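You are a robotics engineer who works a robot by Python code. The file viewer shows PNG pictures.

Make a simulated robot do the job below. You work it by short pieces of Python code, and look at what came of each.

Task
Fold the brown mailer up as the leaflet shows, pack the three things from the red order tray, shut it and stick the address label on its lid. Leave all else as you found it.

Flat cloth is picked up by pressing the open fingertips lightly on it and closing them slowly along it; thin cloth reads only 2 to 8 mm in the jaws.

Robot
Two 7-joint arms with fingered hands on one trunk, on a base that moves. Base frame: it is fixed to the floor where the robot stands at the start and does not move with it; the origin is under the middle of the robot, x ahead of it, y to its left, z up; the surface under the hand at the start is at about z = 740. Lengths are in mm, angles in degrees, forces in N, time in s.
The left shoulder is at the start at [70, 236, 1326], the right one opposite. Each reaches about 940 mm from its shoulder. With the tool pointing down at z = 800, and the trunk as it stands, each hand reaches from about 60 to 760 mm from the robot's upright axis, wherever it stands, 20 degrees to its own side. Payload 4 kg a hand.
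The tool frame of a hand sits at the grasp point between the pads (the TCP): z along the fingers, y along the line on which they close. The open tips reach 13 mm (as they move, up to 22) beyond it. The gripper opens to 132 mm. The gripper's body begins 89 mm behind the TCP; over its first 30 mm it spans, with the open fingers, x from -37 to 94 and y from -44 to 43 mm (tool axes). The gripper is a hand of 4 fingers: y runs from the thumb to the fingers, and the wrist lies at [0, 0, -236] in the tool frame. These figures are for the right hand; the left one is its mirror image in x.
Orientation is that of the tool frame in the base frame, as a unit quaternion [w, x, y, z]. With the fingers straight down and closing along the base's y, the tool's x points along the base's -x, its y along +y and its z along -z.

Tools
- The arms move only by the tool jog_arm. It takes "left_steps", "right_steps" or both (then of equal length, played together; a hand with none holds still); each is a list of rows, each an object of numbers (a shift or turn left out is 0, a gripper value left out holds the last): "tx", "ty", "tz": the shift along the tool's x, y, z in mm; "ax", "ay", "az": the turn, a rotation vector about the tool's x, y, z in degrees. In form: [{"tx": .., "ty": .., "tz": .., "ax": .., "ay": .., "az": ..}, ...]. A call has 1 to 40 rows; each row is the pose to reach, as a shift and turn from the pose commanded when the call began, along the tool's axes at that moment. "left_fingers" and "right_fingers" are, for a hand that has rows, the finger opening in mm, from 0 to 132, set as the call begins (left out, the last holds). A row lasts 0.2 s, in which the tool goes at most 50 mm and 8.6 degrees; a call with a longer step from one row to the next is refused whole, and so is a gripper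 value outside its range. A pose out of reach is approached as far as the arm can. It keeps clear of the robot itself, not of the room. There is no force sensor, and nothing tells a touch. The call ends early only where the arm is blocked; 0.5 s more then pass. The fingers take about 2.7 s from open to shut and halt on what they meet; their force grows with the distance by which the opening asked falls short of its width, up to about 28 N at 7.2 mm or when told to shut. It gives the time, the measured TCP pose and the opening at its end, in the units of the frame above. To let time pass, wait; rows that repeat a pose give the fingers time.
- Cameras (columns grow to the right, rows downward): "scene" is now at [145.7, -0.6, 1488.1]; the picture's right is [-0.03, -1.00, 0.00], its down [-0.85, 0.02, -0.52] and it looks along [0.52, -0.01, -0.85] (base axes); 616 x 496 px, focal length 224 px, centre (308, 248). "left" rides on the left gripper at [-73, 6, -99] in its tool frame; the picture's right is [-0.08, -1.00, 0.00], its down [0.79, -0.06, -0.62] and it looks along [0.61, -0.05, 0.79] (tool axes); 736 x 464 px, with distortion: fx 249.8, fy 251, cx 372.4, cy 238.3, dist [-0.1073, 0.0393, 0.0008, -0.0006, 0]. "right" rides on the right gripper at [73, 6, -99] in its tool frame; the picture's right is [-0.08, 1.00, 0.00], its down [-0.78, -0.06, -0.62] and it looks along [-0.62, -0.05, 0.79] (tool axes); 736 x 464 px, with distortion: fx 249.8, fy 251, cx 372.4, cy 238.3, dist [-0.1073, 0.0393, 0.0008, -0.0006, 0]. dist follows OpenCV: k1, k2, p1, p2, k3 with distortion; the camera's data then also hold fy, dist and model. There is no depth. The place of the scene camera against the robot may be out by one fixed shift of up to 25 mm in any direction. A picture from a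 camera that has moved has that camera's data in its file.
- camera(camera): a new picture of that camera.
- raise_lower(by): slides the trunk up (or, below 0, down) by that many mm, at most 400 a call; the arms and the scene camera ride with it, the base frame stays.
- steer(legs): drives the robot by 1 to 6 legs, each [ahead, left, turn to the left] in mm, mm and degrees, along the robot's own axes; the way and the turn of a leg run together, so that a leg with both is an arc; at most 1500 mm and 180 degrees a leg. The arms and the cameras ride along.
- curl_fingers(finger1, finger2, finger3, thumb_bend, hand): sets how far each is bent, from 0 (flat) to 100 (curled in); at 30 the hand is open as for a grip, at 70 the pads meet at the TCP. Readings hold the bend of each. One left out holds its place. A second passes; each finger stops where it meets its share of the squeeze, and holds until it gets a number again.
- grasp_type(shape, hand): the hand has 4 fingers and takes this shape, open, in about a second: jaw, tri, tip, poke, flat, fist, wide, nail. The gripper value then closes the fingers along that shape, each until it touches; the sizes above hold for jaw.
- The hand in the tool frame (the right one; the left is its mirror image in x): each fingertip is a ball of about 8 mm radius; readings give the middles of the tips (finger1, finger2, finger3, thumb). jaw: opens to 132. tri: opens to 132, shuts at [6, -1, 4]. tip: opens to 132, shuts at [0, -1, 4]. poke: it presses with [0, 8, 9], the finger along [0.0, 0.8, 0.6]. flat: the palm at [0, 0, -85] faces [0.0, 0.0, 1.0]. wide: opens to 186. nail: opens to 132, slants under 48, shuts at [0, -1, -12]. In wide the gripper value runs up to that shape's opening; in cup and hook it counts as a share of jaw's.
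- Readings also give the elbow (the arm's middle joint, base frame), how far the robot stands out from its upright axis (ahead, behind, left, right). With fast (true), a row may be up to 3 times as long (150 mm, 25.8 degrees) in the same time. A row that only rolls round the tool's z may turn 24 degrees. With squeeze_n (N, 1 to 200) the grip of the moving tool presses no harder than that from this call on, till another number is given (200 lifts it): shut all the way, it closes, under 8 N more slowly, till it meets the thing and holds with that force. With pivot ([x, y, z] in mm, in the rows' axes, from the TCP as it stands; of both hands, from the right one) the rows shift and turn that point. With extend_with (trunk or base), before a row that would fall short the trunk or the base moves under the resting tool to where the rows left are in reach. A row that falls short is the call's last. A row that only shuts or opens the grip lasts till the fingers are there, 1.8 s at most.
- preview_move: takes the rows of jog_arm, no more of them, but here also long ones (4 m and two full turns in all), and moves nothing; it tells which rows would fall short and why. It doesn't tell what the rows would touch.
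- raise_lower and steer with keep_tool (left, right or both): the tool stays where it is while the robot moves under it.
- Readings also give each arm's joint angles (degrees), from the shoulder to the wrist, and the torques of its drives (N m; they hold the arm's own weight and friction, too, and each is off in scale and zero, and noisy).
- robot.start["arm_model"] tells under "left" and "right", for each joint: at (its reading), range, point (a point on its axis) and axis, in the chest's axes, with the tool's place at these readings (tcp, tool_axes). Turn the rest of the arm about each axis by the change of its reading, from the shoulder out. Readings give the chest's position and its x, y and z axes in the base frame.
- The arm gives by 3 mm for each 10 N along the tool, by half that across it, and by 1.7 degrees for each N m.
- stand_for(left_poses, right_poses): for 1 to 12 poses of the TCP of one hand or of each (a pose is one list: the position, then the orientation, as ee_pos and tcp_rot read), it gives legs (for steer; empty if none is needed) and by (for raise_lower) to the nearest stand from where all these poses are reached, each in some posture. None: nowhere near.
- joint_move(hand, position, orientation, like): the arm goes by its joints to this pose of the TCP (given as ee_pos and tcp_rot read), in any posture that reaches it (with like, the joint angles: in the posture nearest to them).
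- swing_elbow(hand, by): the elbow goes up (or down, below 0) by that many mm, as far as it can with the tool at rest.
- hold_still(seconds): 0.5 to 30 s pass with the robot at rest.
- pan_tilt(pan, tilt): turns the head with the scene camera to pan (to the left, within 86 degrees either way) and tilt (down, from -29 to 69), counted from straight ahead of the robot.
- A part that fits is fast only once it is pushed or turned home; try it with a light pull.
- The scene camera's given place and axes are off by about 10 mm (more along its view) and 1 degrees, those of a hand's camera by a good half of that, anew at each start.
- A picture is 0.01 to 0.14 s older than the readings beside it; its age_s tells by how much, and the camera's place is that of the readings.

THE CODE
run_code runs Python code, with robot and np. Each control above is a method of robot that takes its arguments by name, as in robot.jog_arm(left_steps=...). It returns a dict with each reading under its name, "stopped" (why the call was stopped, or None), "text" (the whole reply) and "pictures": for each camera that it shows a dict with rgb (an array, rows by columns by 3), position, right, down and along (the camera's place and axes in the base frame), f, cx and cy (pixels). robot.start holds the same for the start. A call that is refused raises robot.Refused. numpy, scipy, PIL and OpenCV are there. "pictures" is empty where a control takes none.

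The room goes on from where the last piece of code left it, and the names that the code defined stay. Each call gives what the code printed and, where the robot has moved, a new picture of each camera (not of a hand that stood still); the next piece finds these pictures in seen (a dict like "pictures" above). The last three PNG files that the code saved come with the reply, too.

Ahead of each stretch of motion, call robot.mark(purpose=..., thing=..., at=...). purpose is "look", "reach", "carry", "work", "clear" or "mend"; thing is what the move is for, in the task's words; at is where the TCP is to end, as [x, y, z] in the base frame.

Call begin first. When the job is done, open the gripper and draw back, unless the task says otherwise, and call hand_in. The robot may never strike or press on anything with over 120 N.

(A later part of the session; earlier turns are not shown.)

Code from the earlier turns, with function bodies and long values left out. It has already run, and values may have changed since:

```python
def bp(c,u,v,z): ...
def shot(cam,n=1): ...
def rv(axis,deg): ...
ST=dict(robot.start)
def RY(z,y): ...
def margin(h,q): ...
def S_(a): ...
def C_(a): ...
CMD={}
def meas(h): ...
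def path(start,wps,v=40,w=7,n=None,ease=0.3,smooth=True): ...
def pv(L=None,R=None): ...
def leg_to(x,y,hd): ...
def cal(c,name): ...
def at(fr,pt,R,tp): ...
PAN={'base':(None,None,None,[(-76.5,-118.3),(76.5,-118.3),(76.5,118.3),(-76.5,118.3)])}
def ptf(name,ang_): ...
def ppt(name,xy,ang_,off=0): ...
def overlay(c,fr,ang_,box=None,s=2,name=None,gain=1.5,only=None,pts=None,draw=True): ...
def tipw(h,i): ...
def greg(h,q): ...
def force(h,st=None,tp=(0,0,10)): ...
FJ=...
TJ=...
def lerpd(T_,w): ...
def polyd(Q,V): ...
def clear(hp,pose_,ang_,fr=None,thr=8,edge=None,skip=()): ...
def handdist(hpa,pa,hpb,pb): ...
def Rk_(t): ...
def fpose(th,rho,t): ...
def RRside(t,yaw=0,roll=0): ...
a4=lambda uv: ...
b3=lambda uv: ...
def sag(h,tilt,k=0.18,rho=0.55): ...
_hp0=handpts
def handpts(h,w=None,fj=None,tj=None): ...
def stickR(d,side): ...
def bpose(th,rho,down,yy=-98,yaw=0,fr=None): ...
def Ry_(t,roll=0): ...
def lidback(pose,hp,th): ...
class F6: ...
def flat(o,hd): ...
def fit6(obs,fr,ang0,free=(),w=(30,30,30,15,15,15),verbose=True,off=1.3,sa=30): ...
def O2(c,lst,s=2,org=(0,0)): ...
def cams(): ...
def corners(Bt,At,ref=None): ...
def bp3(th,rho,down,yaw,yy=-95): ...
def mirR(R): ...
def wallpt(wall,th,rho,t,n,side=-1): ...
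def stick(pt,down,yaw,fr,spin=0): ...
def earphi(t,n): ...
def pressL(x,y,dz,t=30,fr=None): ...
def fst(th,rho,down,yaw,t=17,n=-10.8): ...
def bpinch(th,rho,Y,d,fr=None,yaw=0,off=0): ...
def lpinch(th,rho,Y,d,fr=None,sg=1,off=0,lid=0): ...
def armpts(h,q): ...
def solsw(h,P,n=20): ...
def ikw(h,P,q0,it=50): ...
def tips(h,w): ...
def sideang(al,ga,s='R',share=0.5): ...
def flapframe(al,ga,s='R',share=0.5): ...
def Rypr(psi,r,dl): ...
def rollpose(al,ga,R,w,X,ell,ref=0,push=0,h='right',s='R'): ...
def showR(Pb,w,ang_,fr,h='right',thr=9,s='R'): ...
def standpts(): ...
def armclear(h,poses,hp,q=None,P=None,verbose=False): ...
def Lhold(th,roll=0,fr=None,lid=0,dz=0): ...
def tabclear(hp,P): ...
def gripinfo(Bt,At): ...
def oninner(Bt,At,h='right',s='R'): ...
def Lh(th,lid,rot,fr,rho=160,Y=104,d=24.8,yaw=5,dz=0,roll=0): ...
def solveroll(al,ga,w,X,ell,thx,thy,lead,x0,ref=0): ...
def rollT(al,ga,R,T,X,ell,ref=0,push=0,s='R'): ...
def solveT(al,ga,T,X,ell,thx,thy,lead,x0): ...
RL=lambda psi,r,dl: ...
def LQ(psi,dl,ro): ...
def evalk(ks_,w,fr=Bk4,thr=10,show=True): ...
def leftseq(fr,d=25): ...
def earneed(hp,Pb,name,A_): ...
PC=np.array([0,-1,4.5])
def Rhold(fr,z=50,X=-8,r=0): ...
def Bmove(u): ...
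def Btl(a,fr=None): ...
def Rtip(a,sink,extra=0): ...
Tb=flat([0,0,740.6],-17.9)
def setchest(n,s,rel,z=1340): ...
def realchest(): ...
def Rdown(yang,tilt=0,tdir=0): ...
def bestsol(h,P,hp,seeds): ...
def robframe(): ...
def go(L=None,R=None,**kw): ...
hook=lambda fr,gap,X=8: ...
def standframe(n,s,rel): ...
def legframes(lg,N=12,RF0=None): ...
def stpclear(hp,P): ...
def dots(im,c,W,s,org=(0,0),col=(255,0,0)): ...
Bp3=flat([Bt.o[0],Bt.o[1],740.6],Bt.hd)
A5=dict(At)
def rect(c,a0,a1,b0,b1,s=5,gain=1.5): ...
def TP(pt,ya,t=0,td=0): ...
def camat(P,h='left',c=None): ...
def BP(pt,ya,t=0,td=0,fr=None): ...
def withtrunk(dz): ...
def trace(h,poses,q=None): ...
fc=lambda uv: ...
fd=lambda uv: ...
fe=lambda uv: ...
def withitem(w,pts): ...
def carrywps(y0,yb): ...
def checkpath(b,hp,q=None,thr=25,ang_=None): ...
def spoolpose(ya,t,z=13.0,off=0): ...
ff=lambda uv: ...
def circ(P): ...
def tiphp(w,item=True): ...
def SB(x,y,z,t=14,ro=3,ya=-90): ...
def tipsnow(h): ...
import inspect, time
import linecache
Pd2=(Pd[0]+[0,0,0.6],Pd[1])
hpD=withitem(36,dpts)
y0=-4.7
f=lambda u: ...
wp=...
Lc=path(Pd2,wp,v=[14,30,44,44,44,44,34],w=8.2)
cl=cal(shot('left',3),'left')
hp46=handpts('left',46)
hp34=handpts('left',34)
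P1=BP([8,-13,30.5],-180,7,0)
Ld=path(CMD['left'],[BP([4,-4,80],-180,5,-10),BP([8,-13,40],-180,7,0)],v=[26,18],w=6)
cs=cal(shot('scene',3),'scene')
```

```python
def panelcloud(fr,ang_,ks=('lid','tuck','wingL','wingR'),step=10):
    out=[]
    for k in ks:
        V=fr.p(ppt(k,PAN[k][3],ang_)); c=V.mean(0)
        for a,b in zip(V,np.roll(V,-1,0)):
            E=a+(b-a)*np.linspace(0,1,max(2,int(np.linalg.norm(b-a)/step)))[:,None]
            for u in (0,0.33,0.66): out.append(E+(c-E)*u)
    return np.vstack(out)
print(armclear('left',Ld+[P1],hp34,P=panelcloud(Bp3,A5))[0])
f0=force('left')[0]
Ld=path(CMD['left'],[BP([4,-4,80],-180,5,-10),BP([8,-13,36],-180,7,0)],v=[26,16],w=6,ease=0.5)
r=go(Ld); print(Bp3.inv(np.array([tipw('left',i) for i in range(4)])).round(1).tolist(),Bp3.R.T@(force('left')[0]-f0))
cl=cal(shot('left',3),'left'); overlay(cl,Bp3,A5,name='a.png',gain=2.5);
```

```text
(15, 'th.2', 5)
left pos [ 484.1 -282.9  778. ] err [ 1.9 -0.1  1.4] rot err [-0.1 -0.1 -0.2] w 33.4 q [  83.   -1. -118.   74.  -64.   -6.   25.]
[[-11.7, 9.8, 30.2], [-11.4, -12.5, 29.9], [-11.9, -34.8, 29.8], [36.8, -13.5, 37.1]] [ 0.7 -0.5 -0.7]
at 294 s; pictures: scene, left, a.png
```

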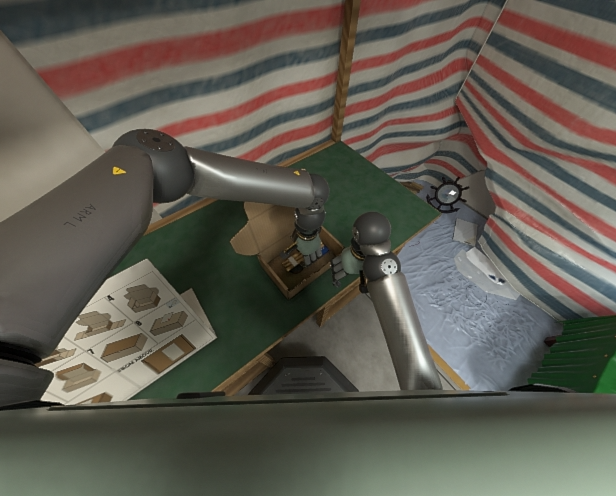

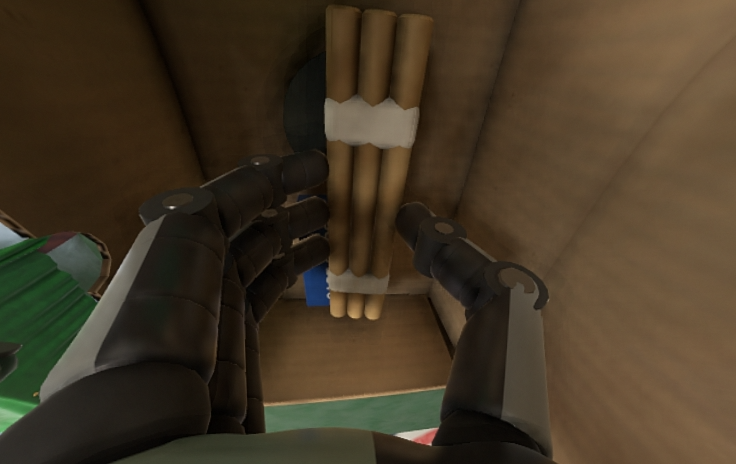

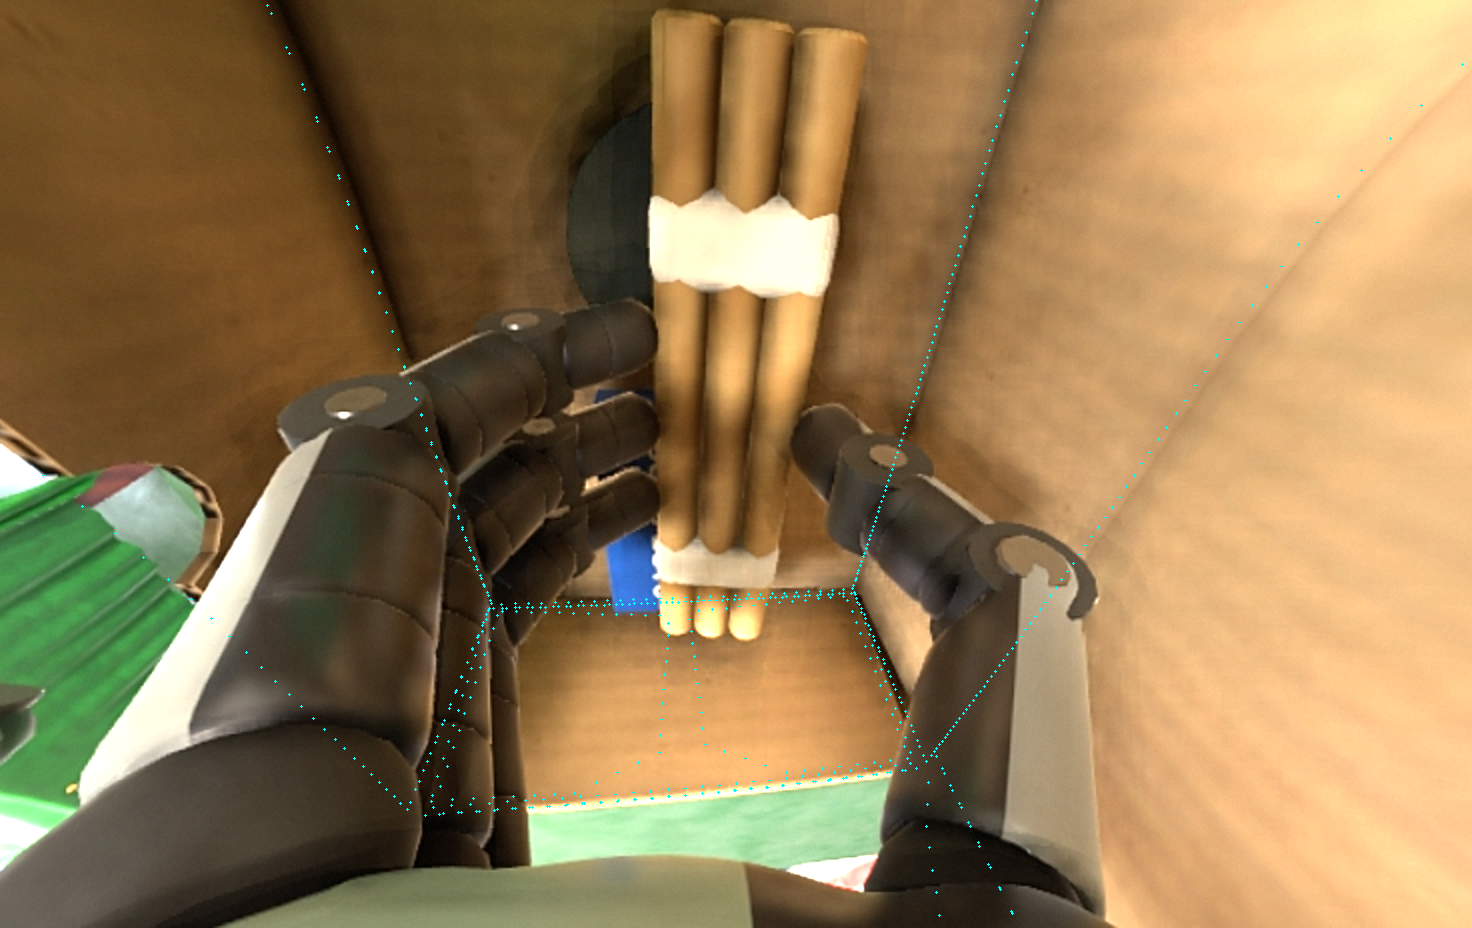

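```python
r=go([BP([8,-13,32],-180,7,0),BP([8,-13,29.6],-180,7,0)]); F=Bp3.R.T@(force('left')[0]-f0); print(Bp3.inv(np.array([tipw('left',i) for i in range(4)])).round(1).tolist(),F, ST['left_fingertips'])
c1=cal(shot('left',3),'left'); overlay(c1,Bp3,A5,name='a.png',gain=2.5,box=(240,40,500,340),s=4);
```

```text
left pos [ 482.3 -282.2  773.2] err [0.1 0.6 3. ] rot err [-0.3  0.2 -0.2] w 33.4 q [  83.   -1. -119.   73.  -63.   -6.   24.]
[[-13.7, 10.0, 25.4], [-13.1, -11.3, 26.2], [-12.9, -35.3, 26.6], [34.9, -13.3, 32.3]] [-0.1 -1.   7. ] [[-22.3, 22.4, 4.4], [-1.0, 21.7, 3.8], [23.0, 21.4, 3.6], [0.9, -26.7, 3.6]]
at 294 s; pictures: scene, left, a.png
```

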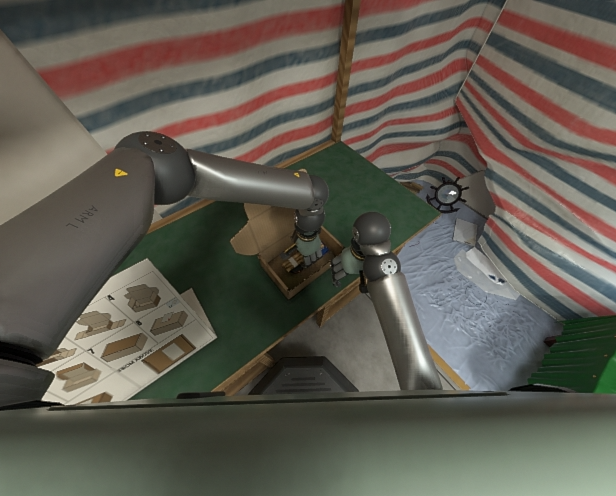

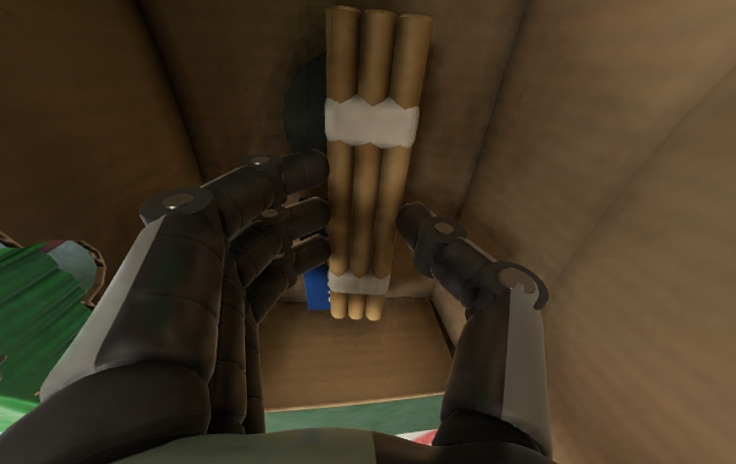

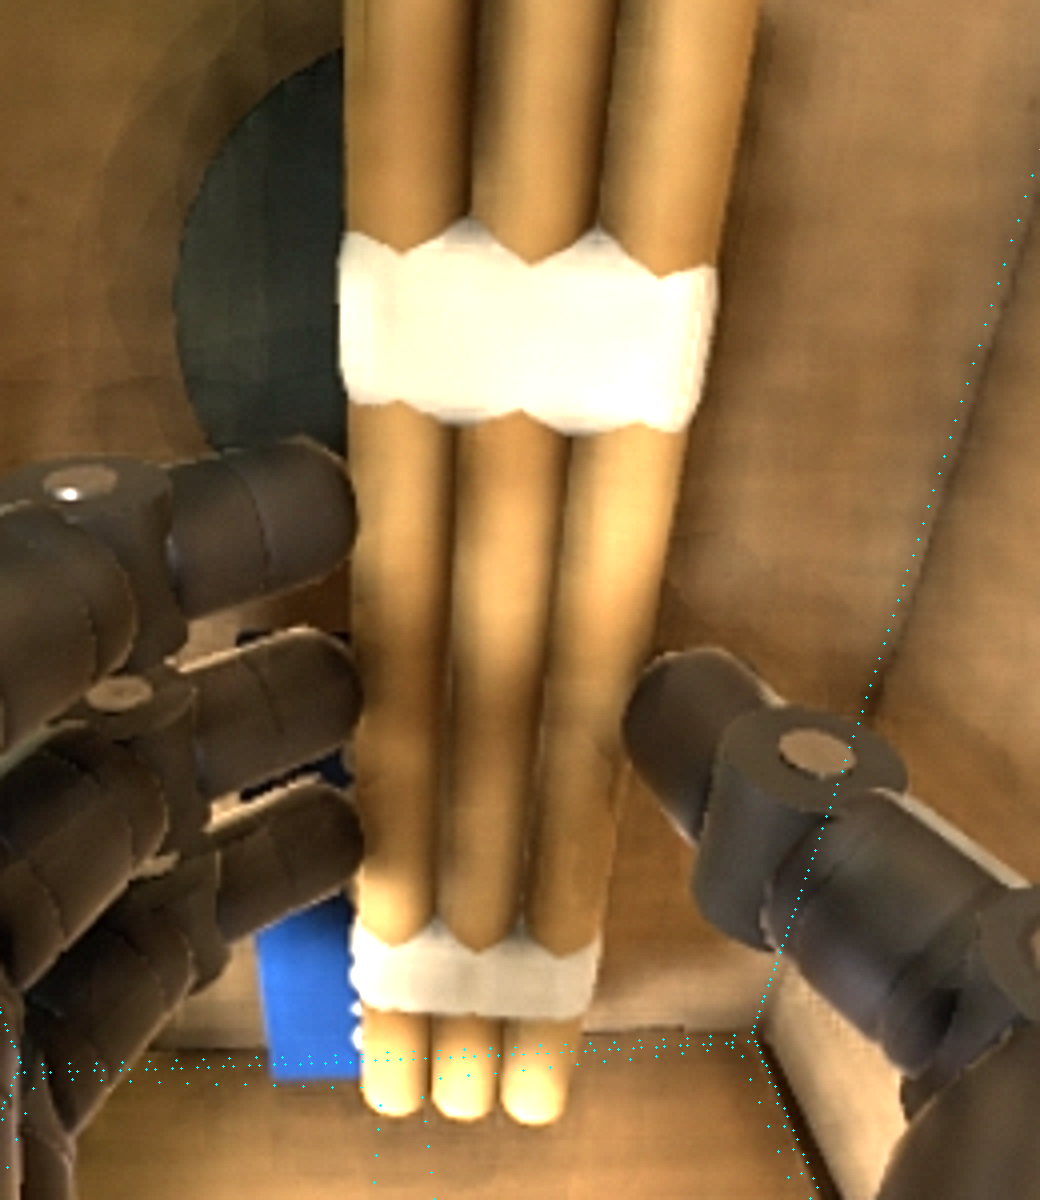

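```python
print('blue right end',Bp3.inv(bp(c1,315,310,740.6+18)).round(1),'wall foot',Bp3.inv(bp(c1,290,302,740.6+4)).round(1),Bp3.inv(bp(c1,420,297,740.6+4)).round(1))
r=go(path(CMD['left'],[BP([8,0,30.6],-180,7,0)],n=3,ease=0.3)); F=Bp3.R.T@(force('left')[0]-f0); print(Bp3.inv(np.array([tipw('left',i) for i in range(4)])).round(1).tolist(),F, ST['left_fingertips'])
c2=cal(shot('left',3),'left'); overlay(c2,Bp3,A5,name='a.png',gain=2.5,box=(240,40,500,340),s=4);
```

```text
blue right end [ -18.8 -100.7   18. ] wall foot [ -39.6 -108.4    4. ] [  67.2 -109.3    4. ]
left pos [ 485.6 -273.5  774. ] err [-0.2 -3.1  2.8] rot err [-0.5  0.  -0.1] w 33.6 q [  83.    0. -118.   76.  -63.   -7.   26.]
[[-13.0, 19.2, 26.1], [-11.9, -2.4, 26.3], [-12.1, -26.1, 27.4], [35.6, -4.0, 33.1]] [ 2.3 -2.2  3.3] [[-22.3, 22.4, 4.4], [-0.7, 21.3, 4.5], [23.0, 21.4, 3.6], [0.9, -26.7, 3.6]]
at 295 s; pictures: scene, left, a.png
```

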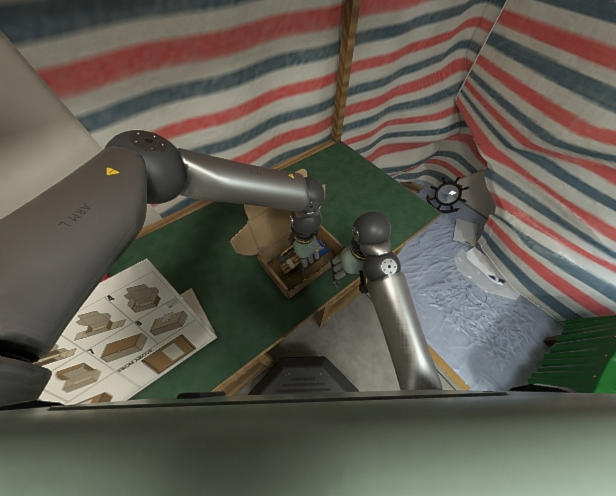

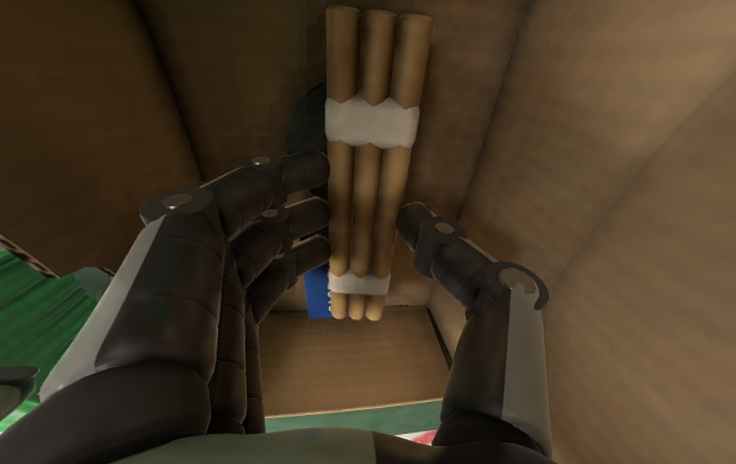

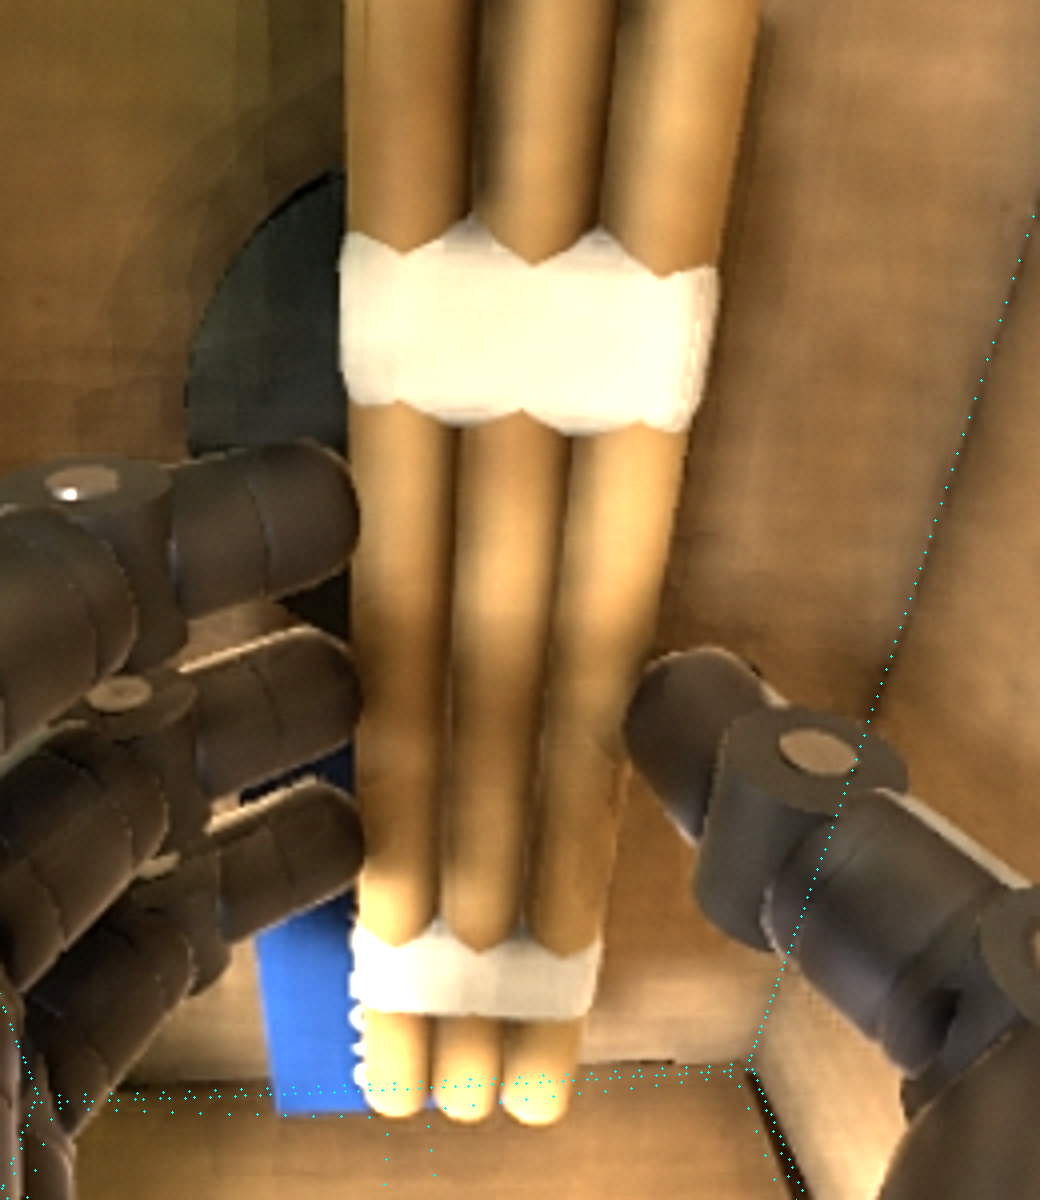

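```python
print('blue right end',Bp3.inv(bp(c2,315,318.5,740.6+19)).round(1),'wall foot',Bp3.inv(bp(c2,290,310.5,740.6+4)).round(1),Bp3.inv(bp(c2,415,305,740.6+4)).round(1))
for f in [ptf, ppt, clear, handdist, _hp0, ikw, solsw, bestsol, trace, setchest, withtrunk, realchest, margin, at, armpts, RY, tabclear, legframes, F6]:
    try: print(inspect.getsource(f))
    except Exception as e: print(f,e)
print(A5); 
for k in ('back','lid','tuck','wingL','wingR','front'): print(k,PAN[k])
print({k:(v if not isinstance(v,list) or len(v)<8 else '..') for k,v in ST.items() if k!='text'})
```

```text
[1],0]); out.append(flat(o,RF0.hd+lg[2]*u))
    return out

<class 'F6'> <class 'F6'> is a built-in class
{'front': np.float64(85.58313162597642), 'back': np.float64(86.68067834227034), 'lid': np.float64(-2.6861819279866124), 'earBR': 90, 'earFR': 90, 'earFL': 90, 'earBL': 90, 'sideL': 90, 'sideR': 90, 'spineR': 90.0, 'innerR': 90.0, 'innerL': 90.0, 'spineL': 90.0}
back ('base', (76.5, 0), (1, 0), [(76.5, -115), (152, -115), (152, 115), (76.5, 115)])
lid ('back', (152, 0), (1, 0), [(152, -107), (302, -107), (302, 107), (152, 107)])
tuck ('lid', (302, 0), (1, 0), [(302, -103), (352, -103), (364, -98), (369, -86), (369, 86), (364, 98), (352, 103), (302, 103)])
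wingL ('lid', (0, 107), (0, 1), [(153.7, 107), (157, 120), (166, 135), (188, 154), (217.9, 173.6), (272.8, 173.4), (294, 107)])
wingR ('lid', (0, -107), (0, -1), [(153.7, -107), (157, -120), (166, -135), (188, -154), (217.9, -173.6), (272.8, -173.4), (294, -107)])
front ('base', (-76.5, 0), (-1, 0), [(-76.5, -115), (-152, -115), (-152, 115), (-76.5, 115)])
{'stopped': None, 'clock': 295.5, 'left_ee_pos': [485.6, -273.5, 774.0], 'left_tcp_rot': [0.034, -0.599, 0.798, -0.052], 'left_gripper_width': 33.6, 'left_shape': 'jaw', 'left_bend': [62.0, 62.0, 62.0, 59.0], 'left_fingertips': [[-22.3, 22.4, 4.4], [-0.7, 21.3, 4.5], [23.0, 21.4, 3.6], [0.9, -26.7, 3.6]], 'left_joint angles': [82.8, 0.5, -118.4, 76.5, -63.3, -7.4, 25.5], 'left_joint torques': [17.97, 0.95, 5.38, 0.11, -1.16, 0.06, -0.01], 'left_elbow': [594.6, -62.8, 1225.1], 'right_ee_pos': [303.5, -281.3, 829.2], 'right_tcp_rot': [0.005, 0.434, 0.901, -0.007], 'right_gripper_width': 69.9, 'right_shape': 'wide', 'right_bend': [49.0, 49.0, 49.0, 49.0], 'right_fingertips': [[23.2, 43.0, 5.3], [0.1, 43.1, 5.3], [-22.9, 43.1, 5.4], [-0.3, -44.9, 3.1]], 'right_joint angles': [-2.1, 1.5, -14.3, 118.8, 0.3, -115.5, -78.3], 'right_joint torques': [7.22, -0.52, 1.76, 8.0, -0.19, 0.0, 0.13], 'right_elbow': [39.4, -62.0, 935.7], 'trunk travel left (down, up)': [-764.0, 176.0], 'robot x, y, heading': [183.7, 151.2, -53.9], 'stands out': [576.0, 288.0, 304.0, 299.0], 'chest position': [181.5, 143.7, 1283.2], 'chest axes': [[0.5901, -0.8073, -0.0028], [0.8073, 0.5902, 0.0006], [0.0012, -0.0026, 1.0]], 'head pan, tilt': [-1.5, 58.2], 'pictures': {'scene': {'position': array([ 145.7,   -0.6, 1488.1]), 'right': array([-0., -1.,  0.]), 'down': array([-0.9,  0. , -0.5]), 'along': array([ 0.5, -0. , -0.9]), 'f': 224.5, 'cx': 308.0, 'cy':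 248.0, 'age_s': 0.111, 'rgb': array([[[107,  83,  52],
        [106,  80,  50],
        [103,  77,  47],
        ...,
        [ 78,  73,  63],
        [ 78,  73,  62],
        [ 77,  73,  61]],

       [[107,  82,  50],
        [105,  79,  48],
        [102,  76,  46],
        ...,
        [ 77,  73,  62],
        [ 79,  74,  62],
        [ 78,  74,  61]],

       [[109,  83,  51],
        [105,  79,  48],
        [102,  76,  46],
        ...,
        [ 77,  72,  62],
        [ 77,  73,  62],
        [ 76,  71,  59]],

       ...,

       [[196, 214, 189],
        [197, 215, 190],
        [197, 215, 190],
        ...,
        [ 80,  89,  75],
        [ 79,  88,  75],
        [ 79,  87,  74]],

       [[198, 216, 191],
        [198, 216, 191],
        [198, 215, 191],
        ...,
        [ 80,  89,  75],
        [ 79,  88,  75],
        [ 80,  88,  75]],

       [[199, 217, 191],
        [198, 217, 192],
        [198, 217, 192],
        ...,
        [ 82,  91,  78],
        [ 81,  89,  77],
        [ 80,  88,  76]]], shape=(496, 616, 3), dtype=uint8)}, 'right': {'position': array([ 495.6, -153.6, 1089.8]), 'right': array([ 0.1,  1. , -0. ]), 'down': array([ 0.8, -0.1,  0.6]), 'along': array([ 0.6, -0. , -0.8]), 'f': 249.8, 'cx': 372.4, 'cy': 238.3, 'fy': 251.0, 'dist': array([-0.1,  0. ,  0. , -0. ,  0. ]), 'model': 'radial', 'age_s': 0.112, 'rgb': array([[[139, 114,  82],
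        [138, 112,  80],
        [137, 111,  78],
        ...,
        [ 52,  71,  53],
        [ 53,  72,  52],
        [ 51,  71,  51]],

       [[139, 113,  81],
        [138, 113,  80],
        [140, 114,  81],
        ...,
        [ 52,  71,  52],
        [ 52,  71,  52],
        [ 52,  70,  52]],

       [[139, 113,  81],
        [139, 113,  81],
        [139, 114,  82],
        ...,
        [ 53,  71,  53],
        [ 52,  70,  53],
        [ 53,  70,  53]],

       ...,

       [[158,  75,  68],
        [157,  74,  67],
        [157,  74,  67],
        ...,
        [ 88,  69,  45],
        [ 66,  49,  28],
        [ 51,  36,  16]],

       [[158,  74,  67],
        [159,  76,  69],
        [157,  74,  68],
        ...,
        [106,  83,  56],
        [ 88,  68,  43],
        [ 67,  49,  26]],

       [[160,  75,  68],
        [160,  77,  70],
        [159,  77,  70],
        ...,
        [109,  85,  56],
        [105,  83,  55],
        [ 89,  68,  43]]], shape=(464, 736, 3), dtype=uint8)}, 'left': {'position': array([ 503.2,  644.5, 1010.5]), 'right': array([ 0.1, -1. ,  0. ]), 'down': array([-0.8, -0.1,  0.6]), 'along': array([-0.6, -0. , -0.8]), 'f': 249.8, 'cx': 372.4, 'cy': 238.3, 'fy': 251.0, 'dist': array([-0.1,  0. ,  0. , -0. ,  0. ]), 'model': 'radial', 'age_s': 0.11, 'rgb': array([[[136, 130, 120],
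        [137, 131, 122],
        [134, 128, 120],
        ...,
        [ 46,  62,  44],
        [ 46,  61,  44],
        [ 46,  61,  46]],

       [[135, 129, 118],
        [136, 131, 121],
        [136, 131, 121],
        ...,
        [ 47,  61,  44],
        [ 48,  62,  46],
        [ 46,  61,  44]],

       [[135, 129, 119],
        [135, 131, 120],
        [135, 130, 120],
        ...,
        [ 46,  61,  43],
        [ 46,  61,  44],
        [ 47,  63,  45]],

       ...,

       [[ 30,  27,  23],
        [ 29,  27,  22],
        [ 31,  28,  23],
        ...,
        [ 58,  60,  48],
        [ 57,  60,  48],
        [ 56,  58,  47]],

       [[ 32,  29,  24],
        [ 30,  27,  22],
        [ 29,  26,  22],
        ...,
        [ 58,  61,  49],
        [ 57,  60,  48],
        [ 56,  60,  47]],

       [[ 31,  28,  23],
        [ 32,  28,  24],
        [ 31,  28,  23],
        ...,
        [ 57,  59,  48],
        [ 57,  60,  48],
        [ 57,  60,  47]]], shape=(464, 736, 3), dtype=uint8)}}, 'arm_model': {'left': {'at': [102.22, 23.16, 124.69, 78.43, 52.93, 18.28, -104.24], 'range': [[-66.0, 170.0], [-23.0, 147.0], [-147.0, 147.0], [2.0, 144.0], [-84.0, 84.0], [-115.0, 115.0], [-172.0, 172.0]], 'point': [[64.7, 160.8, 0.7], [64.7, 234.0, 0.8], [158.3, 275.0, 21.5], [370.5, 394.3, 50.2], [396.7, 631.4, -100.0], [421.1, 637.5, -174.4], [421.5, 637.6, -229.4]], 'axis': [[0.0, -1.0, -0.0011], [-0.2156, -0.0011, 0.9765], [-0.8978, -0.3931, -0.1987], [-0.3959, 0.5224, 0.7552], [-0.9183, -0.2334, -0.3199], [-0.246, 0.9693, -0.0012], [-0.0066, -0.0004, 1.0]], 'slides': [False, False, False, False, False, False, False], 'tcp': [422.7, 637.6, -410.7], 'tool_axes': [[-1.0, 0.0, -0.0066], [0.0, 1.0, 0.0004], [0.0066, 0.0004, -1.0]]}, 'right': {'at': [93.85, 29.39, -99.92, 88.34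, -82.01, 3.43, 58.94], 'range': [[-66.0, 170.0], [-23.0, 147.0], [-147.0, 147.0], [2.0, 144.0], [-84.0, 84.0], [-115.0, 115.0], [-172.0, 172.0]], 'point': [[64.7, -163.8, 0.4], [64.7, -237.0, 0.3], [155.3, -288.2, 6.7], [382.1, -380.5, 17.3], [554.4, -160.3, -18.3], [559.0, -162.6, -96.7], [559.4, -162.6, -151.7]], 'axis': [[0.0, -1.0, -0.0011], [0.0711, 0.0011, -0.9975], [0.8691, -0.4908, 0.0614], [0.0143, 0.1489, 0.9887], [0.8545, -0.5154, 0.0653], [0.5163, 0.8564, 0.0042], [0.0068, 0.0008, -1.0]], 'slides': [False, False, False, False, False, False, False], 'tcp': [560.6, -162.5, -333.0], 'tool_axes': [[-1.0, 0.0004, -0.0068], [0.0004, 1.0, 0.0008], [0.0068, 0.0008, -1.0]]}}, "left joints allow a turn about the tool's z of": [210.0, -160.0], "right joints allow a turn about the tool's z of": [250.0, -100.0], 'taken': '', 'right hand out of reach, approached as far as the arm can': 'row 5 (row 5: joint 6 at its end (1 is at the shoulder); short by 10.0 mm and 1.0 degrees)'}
at 295 s; pictures: none, as the robot has not moved
```

```python
print('blue right end',Bp3.inv(bp(c2,315,318.5,740.6+19)).round(1),'wall foot',Bp3.inv(bp(c2,290,310.5,740.6+4)).round(1),Bp3.inv(bp(c2,415,305,740.6+4)).round(1))
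```

```text
blue right end [-20.7 -99.5  19. ] wall foot [ -42.2 -109.1    4. ] [  63.1 -109.7    4. ]
at 295 s; pictures: none, as the robot has not moved
```

```python
PC=np.array(PC,float)
def AN(al=96,ph=0,th=0,phR=None,base=None):
    a=dict(base or A5); a['lid']=180-al-a['back']; a['wingL']=ph; a['wingR']=ph if phR is None else phR; a['tuck']=th; return a
def tuckpose(fr,th,lead,d=48,Y=0,al=96,dz=0,flip=False,base=None):
    a=AN(al,0,th,base=base); Rp,_=ptf('tuck',a); P=ppt('tuck',(302+d,Y),a)+[0,0,dz]
    R=RY(-Rp[:,0],(Rp[:,2] if flip else -Rp[:,2])); R=rv((0,-1,0),lead)@R
    return at(fr,P,R,PC)
def wingpose(fr,h,al,ph,tau,u=112,d=30,lead=0,off=(0,0,0),base=None):
    s=1 if h=='left' else -1; k='wingL' if s>0 else 'wingR'; a=AN(al,ph,base=base); Rp,_=ptf(k,a); P=ppt(k,(152+u,s*(107+d)),a)+np.array(off,float)
    eu=Rp[:,0]; ed=s*Rp[:,1]; ni=Rp[:,2]
    R=RY(-(C_(tau)*eu+S_(tau)*ed),-ni); R=rv(np.cross(ed,ni),lead)@R
    return at(fr,P,R,PC)
hpS={h:handpts(h,fj=None,tj=None,w=2.6) for h in ('left','right')}
print(FJ.keys() if isinstance(FJ,dict) else FJ, lerpd(FJ,2.6), lerpd(TJ,2.6))
SK=('base','earFL','earBL','earFR','earBR')
for th,ld in ((0,0),(0,30),(50,30),(105,30),(105,0),(105,-20)):
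    P=tuckpose(Bp3,th,ld); print('tuck',th,ld,Bp3.inv(P[0]).round(0),clear(hpS['left'],P,AN(96,0,th),Bp3,thr=15,skip=SK))
for tau in (30,40,50,60):
  for u,d in ((112,30),(105,36),(118,26)):
    print(tau,u,d,'|',clear(hpS['left'],wingpose(Bp3,'left',96,93,tau,u,d),AN(96,93,52),Bp3,thr=15,skip=SK+('wingL',)),'|',clear(hpS['left'],wingpose(Bp3,'left',35,91,tau,u,d),AN(35,91,52),Bp3,thr=15,skip=SK+('wingL','lid','tuck')))
```

```text
dict_keys([12, 104, 132]) [[ 14.5   5.1]
 [ 29.7 -10.9]
 [ 42.4 -42.9]
 [ 27.  -92. ]] [[-15.2   3.1]
 [-26.3 -15.4]
 [-47.5 -42.2]
 [-30.  -92. ]]
tuck 0 0 [103.  -0. 278.] tuck:th.0tip 3+
tuck 0 30 [101.   0. 278.] tuck:th.0tip 2+
tuck 50 30 [ 59.   0. 263.] tuck:th.0tip 2+
tuck 105 30 [ 45.  -0. 216.] front:wrist -14-, tuck:th.0tip 2+
tuck 105 0 [ 45.  -0. 219.] tuck:th.0tip 3+
tuck 105 -20 [ 45.  -0. 220.] tuck:th.0tip 2+
30 112 30 | lid:f1.0tip 9+, tuck:th.2 4+ | sideL:f3.0tip 7-, spineL:f3.0tip 7-, innerL:f3.0tip 9+
30 105 36 | lid:f1.0tip 13+, tuck:body 8- | sideL:f3.0tip -1-, spineL:f3.0tip -1-, innerL:f3.0tip 2+
30 118 26 | lid:f1.0tip 7+, tuck:th.2 -1+ | sideL:f3.0tip 14-, spineL:f3.0tip 14-
40 112 30 | lid:f1.0tip 10+ | sideL:f3.0tip 7-, spineL:f3.0tip 7-, innerL:f3.0tip 9+
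40 105 36 | lid:f1.0tip 15+ | front:th.2 13+, sideL:f3.0tip -1-, spineL:f3.0tip -1-, innerL:f3.0tip 3+
40 118 26 | lid:f1.0tip 8+, tuck:th.2 11+ | sideL:f3.0tip 14-, spineL:f3.0tip 14-
50 112 30 | lid:f1.0tip 12+ | front:th.2 12-, sideL:f3.0 8-, spineL:f3.0 8-, innerL:f3.0tip 10+
50 105 36 |  | front:th.2 3+, sideL:f3.0tip -1-, spineL:f3.0tip -1-, innerL:f3.0tip 3+, table:block 11
50 118 26 | lid:f1.0tip 10+ | sideL:f3.0 14-, spineL:f3.0 14-
60 112 30 | lid:f1.0tip 15+ | front:th.2 1-, sideL:f3.0 9-, spineL:f3.0 9-, innerL:f3.0tip 11+, table:block 1
60 105 36 |  | front:th.2 -6+, sideL:f3.0tip 1-, spineL:f3.0tip 1-, innerL:f3.0tip 4+, table:block -8
60 118 26 | lid:f1.0tip 12+ | front:th.2 7-, sideL:f3.2 12-, spineL:f3.2 14+, table:block 7
at 295 s; pictures: none, as the robot has not moved
```

```python
FS=[[8.6,5],[25,-10],[39.5,-42.5],[27,-92]]; TS=[[-10.7,3.5],[-22.5,-14.5],[-45,-41.5],[-30,-92]]
hpS={h:handpts(h,fj=FS,tj=TS) for h in ('left','right')}
REAL={'c':list(ST['chest position']),'A':[list(a) for a in ST['chest axes']]}
def boxstand(D,Y=0,rel=0,fr=None):
    fr=fr or Bp3; o=Tb.inv(fr.p([-D,Y,0])); return o[0],o[1],fr.hd-Tb.hd+rel
def wingseq(fr,h,tau=40,u=116,d=28):
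    return [wingpose(fr,h,96,ph,tau,u,d) for ph in np.linspace(0,96,7)]+[wingpose(fr,h,al,93,tau,u,d) for al in np.linspace(88,32,6)]
def tuckseq(fr): return [tuckpose(fr,th,ld) for th,ld in ((0,30),(20,35),(40,30),(60,20),(80,5),(105,-15))]
def bestseq(h,seq,n=14):
    out=[]
    for q in solsw(h,seq[0],n):
        tr=trace(h,seq,q); out.append((min(t[1] for t in tr),max(t[2] for t in tr),tr[0][0],tr[len(tr)//2][0],tr[-1][0]))
    return sorted(out,key=lambda o:(o[1]>1,-o[0]))
for D,z in ((540,1284),(580,1284),(580,1200),(620,1200)):
    setchest(*boxstand(D),z=z); print('D',D,z,np.round(boxstand(D)))
    for nm_,h,seq in (('wingL','left',wingseq(Bp3,'left')),('tuckL','left',tuckseq(Bp3)),('back','right',[BP([116,0,35],-90,8,0)])):
        for o in bestseq(h,seq)[:2]: print('  ',nm_,o)
realchest()
```

```text
D 540 1284 [  -2. -124.    2.]
   wingL (3, 46, [81, 33, -92, 59, -66, 35, 123], [20, 8, -25, 110, -22, -97, 142], [-3, 18, -63, 88, 68, 10, 113])
   tuckL (6, 0, [37, -11, -23, 92, -15, -109, 39], [83, 18, -119, 114, -4, -94, 122], [86, 5, -136, 106, -8, -101, 143])
   tuckL (6, 0, [40, -5, -35, 92, 16, -109, 20], [87, 15, -128, 113, 20, -94, 107], [88, 3, -139, 106, 1, -101, 138])
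   back (14, 0, [72, -9, -100, 28, -65, -7, -142], [72, -9, -100, 28, -65, -7, -142], [72, -9, -100, 28, -65, -7, -142])
   back (13, 0, [77, -10, -118, 34, -59, 7, -129], [77, -10, -118, 34, -59, 7, -129], [77, -10, -118, 34, -59, 7, -129])
D 580 1284 [ -42. -126.    2.]
   wingL (3, 9, [85, 22, -105, 40, -63, 49, 119], [25, 7, -24, 103, -20, -93, 140], [-2, 14, -56, 85, 61, 11, 112])
   tuckL (6, 0, [97, 7, -97, 71, -76, -13, 154], [82, 17, -113, 107, -25, -87, 137], [88, 5, -136, 101, -7, -95, 143])
   tuckL (5, 0, [43, -9, -29, 84, 9, -104, 22], [83, 15, -127, 106, 40, -87, 86], [89, 3, -142, 101, 13, -95, 129])
   back (6, 0, [48, -17, -16, 33, 10, -75, 103], [48, -17, -16, 33, 10, -75, 103], [48, -17, -16, 33, 10, -75, 103])
D 580 1200 [ -42. -126.    2.]
   wingL (3, 62, [94, 25, -105, 48, -67, 50, 124], [29, 0, -19, 107, -20, -105, 133], [14, 25, -79, 100, 79, -8, 108])
   tuckL (3, 13, [110, 5, -103, 72, -76, 0, 157], [70, 21, -83, 112, -52, -91, 135], [89, 14, -119, 110, -25, -96, 143])
   back (10, 0, [48, -13, -15, 47, -28, -89, 137], [48, -13, -15, 47, -28, -89, 137], [48, -13, -15, 47, -28, -89, 137])
   back (9, 0, [87, -14, -132, 30, -59, 26, -124], [87, -14, -132, 30, -59, 26, -124], [87, -14, -132, 30, -59, 26, -124])
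D 620 1200 [ -82. -127.    2.]
   wingL (3, 45, [95, 14, -125, 30, -53, 70, 130], [34, -1, -16, 98, -25, -101, 136], [15, 23, -73, 96, 73, -9, 110])
   wingL (3, 103, [82, 12, -144, 8, 62, 86, -128], [94, 23, -94, 90, -77, -29, -110], [83, 8, -144, 101, -34, -112, -89])
   tuckL (8, 0, [56, -12, -25, 73, 14, -107, 15], [74, 22, -103, 106, 40, -83, 63], [93, 9, -137, 102, 43, -89, 94])
   tuckL (7, 0, [55, -15, -14, 73, -18, -108, 38], [77, 24, -99, 108, 6, -84, 92], [94, 12, -132, 104, 15, -89, 115])
   back (7, 0, [60, -16, -14, 26, -9, -79, 120], [60, -16, -14, 26, -9, -79, 120], [60, -16, -14, 26, -9, -79, 120])
   back (5, 0, [59, -18, -13, 26, 6, -80, 106], [59, -18, -13, 26, 6, -80, 106], [59, -18, -13, 26, 6, -80, 106])
at 295 s; pictures: none, as the robot has not moved
```

```python
def wingseq(fr,h,t0=40,t1=40,t2=40,u=116,d=28,a1=32):
    return [wingpose(fr,h,96,96*s,t0+(t1-t0)*s,u,d) for s in np.linspace(0,1,14)]+[wingpose(fr,h,96+(a1-96)*s,93,t1+(t2-t1)*s,u,d) for s in np.linspace(0.1,1,10)]
setchest(*boxstand(560),z=1284)
seq=wingseq(Bp3,'left')
for q in solsw('left',seq[0],10):
    tr=trace('left',seq,q); print(q.round(0)); 
    for t in tr[::2]: print('    ',t)
    break
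for i in (0,6,13,18,23): print(i,[(x.round(0).astype(int).tolist(),round(margin('left',x))) for x in solsw('left',seq[i],16)])
realchest()
```

```text
[ 84.  28. -97.  51. -65.  41. 121.]
     ([84, 28, -98, 51, -64, 41, 121], 20, 0)
     ([75, 39, -80, 71, -62, 20, 139], 22, 0)
     ([64, 43, -66, 85, -62, 1, 155], 17, 0)
     ([52, 41, -50, 94, -67, -18, 168], 4, 0)
     ([34, 24, -20, 98, -81, -47, 169], 3, 10)
     ([25, 8, -9, 101, -81, -74, 169], 3, 15)
     ([18, 2, -15, 108, -28, -92, 132], 23, 0)
     ([20, 17, -36, 113, 3, -88, 129], 27, 0)
     ([39, 36, -80, 117, 45, -78, 130], 27, 0)
     ([78, 21, -144, 113, 81, -83, 151], 3, 10)
     ([72, 23, -144, 105, 81, -69, 152], 3, 45)
     ([-1, 20, -62, 95, 64, -1, 107], 20, 0)
0 [([84, 28, -97, 51, -65, 41, 121], 19)]
6 [([45, 35, -36, 92, -75, -25, 163], 9), ([27, -12, 2, 95, 61, -107, -9], 8), ([99, 44, -121, 99, -29, 1, -169], 3), ([26, -19, 10, 98, 38, -104, 5], 4)]
13 [([31, 15, -49, 104, 51, -97, 93], 18), ([101, 20, -119, 103, -62, -29, -94], 22), ([23, 10, -32, 107, 1, -95, 127], 20)]
18 [([-6, 8, -40, 117, 49, -38, 79], 27), ([86, 25, -132, 118, -18, -88, -122], 15)]
23 [([-13, 8, -40, 90, 45, 21, 101], 31), ([-20, -2, -24, 92, 25, 26, 90], 21), ([-25, -20, -1, 93, -9, 28, 71], 3)]
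at 295 s; pictures: none, as the robot has not moved
```

```python
import itertools
t_=time.time(); res=[]
for D,z in ((530,1284),(570,1284),(530,1380),(570,1350),(570,1220)):
    setchest(*boxstand(D),z=z)
    for t0,t1 in ((40,45),(40,60),(55,55),(55,70),(70,70)):
        seq=wingseq(Bp3,'left',t0,t1,38)
        best=None
        for q in solsw('left',seq[0],7):
            tr=trace('left',seq,q); sc=min(t[1] for t in tr)-max(t[2] for t in tr)
            if best is None or sc>best[0]: best=(sc,tr[0][0],tr[7][0],tr[13][0],tr[18][0],tr[-1][0])
        print(D,z,t0,t1,best)
realchest(); print(time.time()-t_)
```

```text
530 1284 40 45 (-77, [80, 35, -90, 63, -65, 33, 124], [32, 30, -21, 104, -81, -38, 169], [21, 18, -38, 115, -4, -93, 139], [83, 22, -144, 118, 62, -87, 169], [-6, 18, -60, 92, 65, 10, 109])
530 1284 40 60 (-70, [82, 35, -93, 64, -63, 35, 126], [30, 43, -33, 110, -57, -30, 165], [50, 32, -93, 114, 61, -84, 125], [82, 20, -144, 114, 63, -87, 169], [-10, 16, -55, 93, 60, 13, 107])
530 1284 55 55 (-84, [73, 38, -85, 59, -61, 44, 119], [22, 40, -25, 111, -54, -30, 158], [38, 32, -74, 115, 44, -86, 126], [83, 21, -144, 115, 62, -87, 169], [-7, 18, -59, 92, 65, 10, 109])
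530 1284 55 70 (21, [72, 37, -82, 58, -63, 43, 117], [13, 40, -21, 112, -42, -26, 147], [3, 4, -42, 114, 60, -44, 70], [-11, 14, -45, 114, 50, -15, 87], [-16, 11, -43, 95, 48, 18, 101])
530 1284 70 70 (-39, [80, 32, -143, 51, 57, 58, -158], [100, 46, -144, 112, 17, -20, -169], [74, 33, -109, 116, -28, -87, -135], [72, 21, -124, 113, -55, -111, -90], [71, 6, -144, 97, -35, -112, -88])
570 1284 40 45 (-1, [84, 25, -100, 45, -65, 44, 119], [42, 35, -35, 96, -71, -31, 168], [24, 15, -36, 107, -2, -90, 134], [22, 28, -75, 112, 72, -50, 99], [-8, 12, -48, 90, 53, 13, 106])
570 1284 40 60 (11, [85, 26, -103, 47, -62, 45, 122], [34, 39, -33, 101, -58, -29, 161], [35, 26, -69, 108, 53, -77, 113], [4, 20, -56, 111, 59, -31, 94], [-10, 11, -45, 90, 50, 15, 104])
570 1284 55 55 (14, [79, 28, -98, 42, -57, 57, 118], [27, 37, -26, 102, -55, -29, 154], [32, 25, -60, 109, 38, -82, 119], [8, 22, -60, 111, 63, -37, 95], [-9, 11, -46, 90, 50, 14, 104])
570 1284 55 70 None
570 1284 70 70 (25, [73, 26, -97, 32, -50, 73, 117], [12, 31, -15, 104, -40, -21, 134], [9, 5, -41, 107, 56, -47, 77], [-5, 13, -45, 109, 49, -19, 91], [-11, 10, -42, 91, 47, 16, 102])
530 1380 40 45 (18, [73, 29, -95, 51, -58, 36, 118], [27, 35, -33, 97, -57, -34, 154], [19, 20, -50, 104, 31, -78, 117], [-1, 21, -57, 103, 56, -29, 102], [-11, 3, -40, 69, 50, 32, 113])
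530 1380 40 60 (18, [70, 28, -86, 47, -66, 31, 112], [18, 36, -29, 100, -46, -30, 144], [6, 11, -46, 103, 53, -51, 89], [-9, 14, -47, 100, 49, -13, 99], [-12, 2, -37, 70, 47, 33, 111])
530 1380 55 55 (-68, [49, -15, 69, 52, -28, -112, -1], [6, 8, 6, 98, -62, -43, 117], [8, 10, -45, 103, 54, -59, 87], [-9, 15, -47, 101, 49, -17, 98], [-12, 2, -38, 70, 47, 33, 111])
530 1380 55 70 (25, [67, 27, -91, 39, -58, 51, 108], [7, 34, -23, 101, -33, -20, 130], [-2, 5, -38, 101, 46, -32, 86], [-11, 11, -44, 96, 46, -4, 99], [-13, 2, -36, 70, 45, 34, 110])
530 1380 70 70 (25, [63, 25, -98, 30, -39, 73, 117], [2, 31, -19, 99, -29, -13, 123], [-3, 4, -37, 101, 45, -32, 85], [-11, 11, -43, 96, 46, -4, 99], [-13, 2, -36, 70, 45, 34, 110])
570 1350 40 45 (15, [79, 20, -105, 35, -60, 48, 116], [35, 34, -35, 91, -61, -32, 157], [22, 16, -43, 101, 19, -80, 121], [6, 21, -58, 104, 55, -36, 103], [-7, 6, -43, 73, 50, 24, 112])
570 1350 40 60 (22, [79, 19, -104, 35, -60, 48, 116], [26, 34, -30, 95, -51, -29, 148], [16, 14, -50, 100, 51, -59, 96], [-2, 15, -48, 100, 49, -20, 99], [-9, 5, -40, 74, 47, 25, 110])
570 1350 55 55 (27, [74, 20, -106, 29, -48, 65, 118], [21, 33, -25, 96, -47, -28, 141], [19, 16, -51, 101, 47, -68, 101], [-1, 16, -50, 102, 50, -25, 99], [-8, 5, -40, 74, 48, 25, 110])
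570 1350 55 70 (27, [74, 20, -107, 29, -48, 65, 119], [15, 33, -23, 97, -38, -21, 134], [5, 5, -39, 99, 47, -38, 87], [-6, 12, -44, 97, 46, -10, 98], [-9, 4, -38, 74, 45, 26, 108])
570 1350 70 70 (19, [66, 20, -106, 21, -22, 81, 136], [10, 31, -20, 96, -32, -14, 127], [4, 4, -38, 99, 46, -38, 86], [-6, 12, -43, 97, 45, -10, 98], [-9, 4, -38, 74, 45, 26, 108])
570 1220 40 45 (-77, [91, 28, -102, 52, -66, 46, 125], [44, 32, -26, 97, -81, -32, 169], [27, 9, -28, 111, -11, -99, 134], [91, 24, -144, 122, 61, -89, 169], [11, 25, -77, 99, 78, -8, 108])
570 1220 40 60 (-82, [91, 28, -102, 52, -66, 46, 125], [38, 35, -24, 104, -73, -31, 169], [40, 31, -64, 116, 24, -87, 137], [91, 22, -144, 119, 62, -88, 169], [10, 24, -75, 100, 76, -7, 108])
570 1220 55 55 (-80, [83, 31, -93, 48, -64, 53, 119], [36, 40, -28, 107, -63, -28, 167], [32, 24, -48, 115, 10, -90, 136], [91, 23, -144, 120, 61, -88, 169], [11, 25, -77, 99, 78, -8, 108])
570 1220 55 70 (8, [83, 31, -91, 47, -66, 53, 117], [26, 39, -21, 110, -53, -27, 156], [22, 10, -52, 112, 76, -59, 68], [-3, 13, -45, 118, 52, -26, 82], [-12, 13, -44, 104, 48, 7, 96])
570 1220 70 70 (13, [76, 32, -89, 43, -58, 65, 117], [17, 34, -13, 110, -47, -25, 145], [17, 5, -45, 113, 71, -55, 64], [-4, 12, -44, 119, 52, -26, 82], [-12, 13, -44, 104, 48, 7, 96])
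35.07367777824402
at 295 s; pictures: none, as the robot has not moved
```

```python
def tuckseq(fr,Y=0,l0=30,l1=-25,th1=106,n=14):
    return [tuckpose(fr,th1*s,np.interp(s,[0,0.3,1],[l0,l0,l1]),Y=Y) for s in np.linspace(0,1,n)]
for D,z in ((545,1370),(560,1350)):
    setchest(*boxstand(D),z=z); print(D,z)
    for h,s in (('left',1),('right',-1)):
        seq=tuckseq(Bp3)
        for o in bestseq(h,seq,12)[:3]: print('  ',h,o)
        seq=wingseq(Bp3,h,45,56,38)
        for o in bestseq(h,seq,8)[:1]: print('  wing',h,o)
realchest()
```

```text
545 1370
   left (7, 0, [84, 9, -93, 77, -75, -26, 155], [70, 21, -109, 106, -8, -83, 116], [80, 4, -140, 97, 10, -91, 130])
   left (6, 0, [32, -9, -21, 85, -38, -99, 59], [69, 21, -112, 106, 9, -83, 101], [80, 3, -141, 97, 14, -91, 127])
   left (5, 0, [32, -7, -26, 88, -17, -98, 44], [68, 21, -113, 105, 21, -83, 91], [80, 3, -142, 97, 18, -91, 124])
  wing left (26, 0, [74, 27, -99, 45, -55, 45, 118], [8, 16, -39, 106, 30, -61, 102], [-11, 3, -39, 71, 47, 30, 111])
   right (6, 0, [83, 10, -91, 77, -76, -28, 154], [70, 21, -110, 106, -8, -83, 116], [80, 4, -141, 98, 10, -91, 131])
   right (4, 0, [34, -4, -39, 87, 28, -98, 12], [62, 18, -113, 102, 58, -81, 55], [80, 3, -143, 97, 19, -91, 124])
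   right (4, 0, [37, -4, -44, 84, 47, -99, -3], [58, 17, -110, 100, 67, -79, 43], [80, 3, -143, 97, 19, -91, 124])
  wing right (26, 0, [74, 27, -99, 45, -55, 45, 117], [8, 16, -39, 106, 29, -61, 103], [-11, 4, -39, 71, 47, 30, 111])
560 1350
   left (8, 0, [87, 8, -93, 74, -76, -24, 153], [69, 22, -103, 106, -12, -82, 115], [81, 6, -138, 98, 12, -90, 126])
   left (7, 0, [35, -10, -20, 84, -33, -99, 54], [67, 23, -106, 106, 9, -82, 96], [81, 5, -140, 98, 19, -90, 121])
   left (4, 0, [39, -5, -40, 83, 37, -100, 3], [57, 19, -104, 101, 60, -79, 45], [80, 4, -143, 97, 35, -90, 108])
  wing left (23, 0, [76, 23, -98, 37, -61, 47, 113], [12, 17, -40, 106, 27, -64, 106], [-10, 5, -41, 75, 48, 26, 110])
   right (8, 0, [87, 9, -92, 74, -76, -24, 153], [69, 22, -104, 106, -12, -82, 115], [81, 6, -139, 99, 12, -90, 126])
   right (5, 0, [35, -7, -26, 86, -11, -99, 38], [66, 22, -107, 105, 23, -82, 83], [81, 5, -142, 98, 26, -90, 115])
   right (4, 0, [36, -5, -34, 86, 14, -99, 20], [61, 21, -107, 103, 47, -81, 60], [81, 5, -143, 97, 33, -90, 109])
  wing right (24, 0, [76, 24, -100, 39, -59, 48, 115], [11, 17, -39, 107, 26, -64, 106], [-10, 5, -41, 75, 48, 25, 110])
at 295 s; pictures: none, as the robot has not moved
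```

```python
ks=sorted([k for k in linecache.cache if k.startswith('code')],key=lambda k:(len(k),k))
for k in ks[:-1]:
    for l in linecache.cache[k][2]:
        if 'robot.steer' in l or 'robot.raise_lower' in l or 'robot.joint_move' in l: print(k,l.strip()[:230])
print(Tb.p([0,0,0]),Tb.hd)
cs=cal(shot('scene',2),'scene')
n0,s0,rel0=boxstand(548); o=Tb.p([n0,s0,0]); lg=leg_to(o[0],o[1],Tb.hd+rel0); print(n0,s0,rel0,lg)
for f_ in legframes(lg,6): print(Tb.inv(f_.p([0,0,0]))[:2].round(0),round(f_.hd-Tb.hd),'box in robot',f_.inv(Bp3.p([0,0,0]))[:2].round(0))
for uv in ((540,345),(560,390),(470,390)): print(Tb.inv(bp(cs,*uv,0)).round(0))
```

```text
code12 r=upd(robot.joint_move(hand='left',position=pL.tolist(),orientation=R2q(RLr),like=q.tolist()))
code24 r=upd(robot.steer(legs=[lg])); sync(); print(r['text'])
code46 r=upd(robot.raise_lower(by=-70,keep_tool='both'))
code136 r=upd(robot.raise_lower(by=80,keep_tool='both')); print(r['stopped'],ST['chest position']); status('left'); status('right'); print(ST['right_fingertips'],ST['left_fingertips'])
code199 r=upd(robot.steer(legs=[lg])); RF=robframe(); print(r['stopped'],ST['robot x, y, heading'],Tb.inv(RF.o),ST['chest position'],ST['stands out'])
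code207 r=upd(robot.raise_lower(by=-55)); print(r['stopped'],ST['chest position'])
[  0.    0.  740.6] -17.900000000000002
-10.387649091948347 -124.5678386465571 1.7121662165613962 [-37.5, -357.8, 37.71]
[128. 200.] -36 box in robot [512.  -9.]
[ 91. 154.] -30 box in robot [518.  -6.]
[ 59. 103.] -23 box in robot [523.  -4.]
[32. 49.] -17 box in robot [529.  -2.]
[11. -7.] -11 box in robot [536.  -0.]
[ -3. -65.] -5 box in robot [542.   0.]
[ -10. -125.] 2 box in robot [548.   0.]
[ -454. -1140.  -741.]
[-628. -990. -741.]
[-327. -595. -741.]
at 295 s; pictures: none, as the robot has not moved
```

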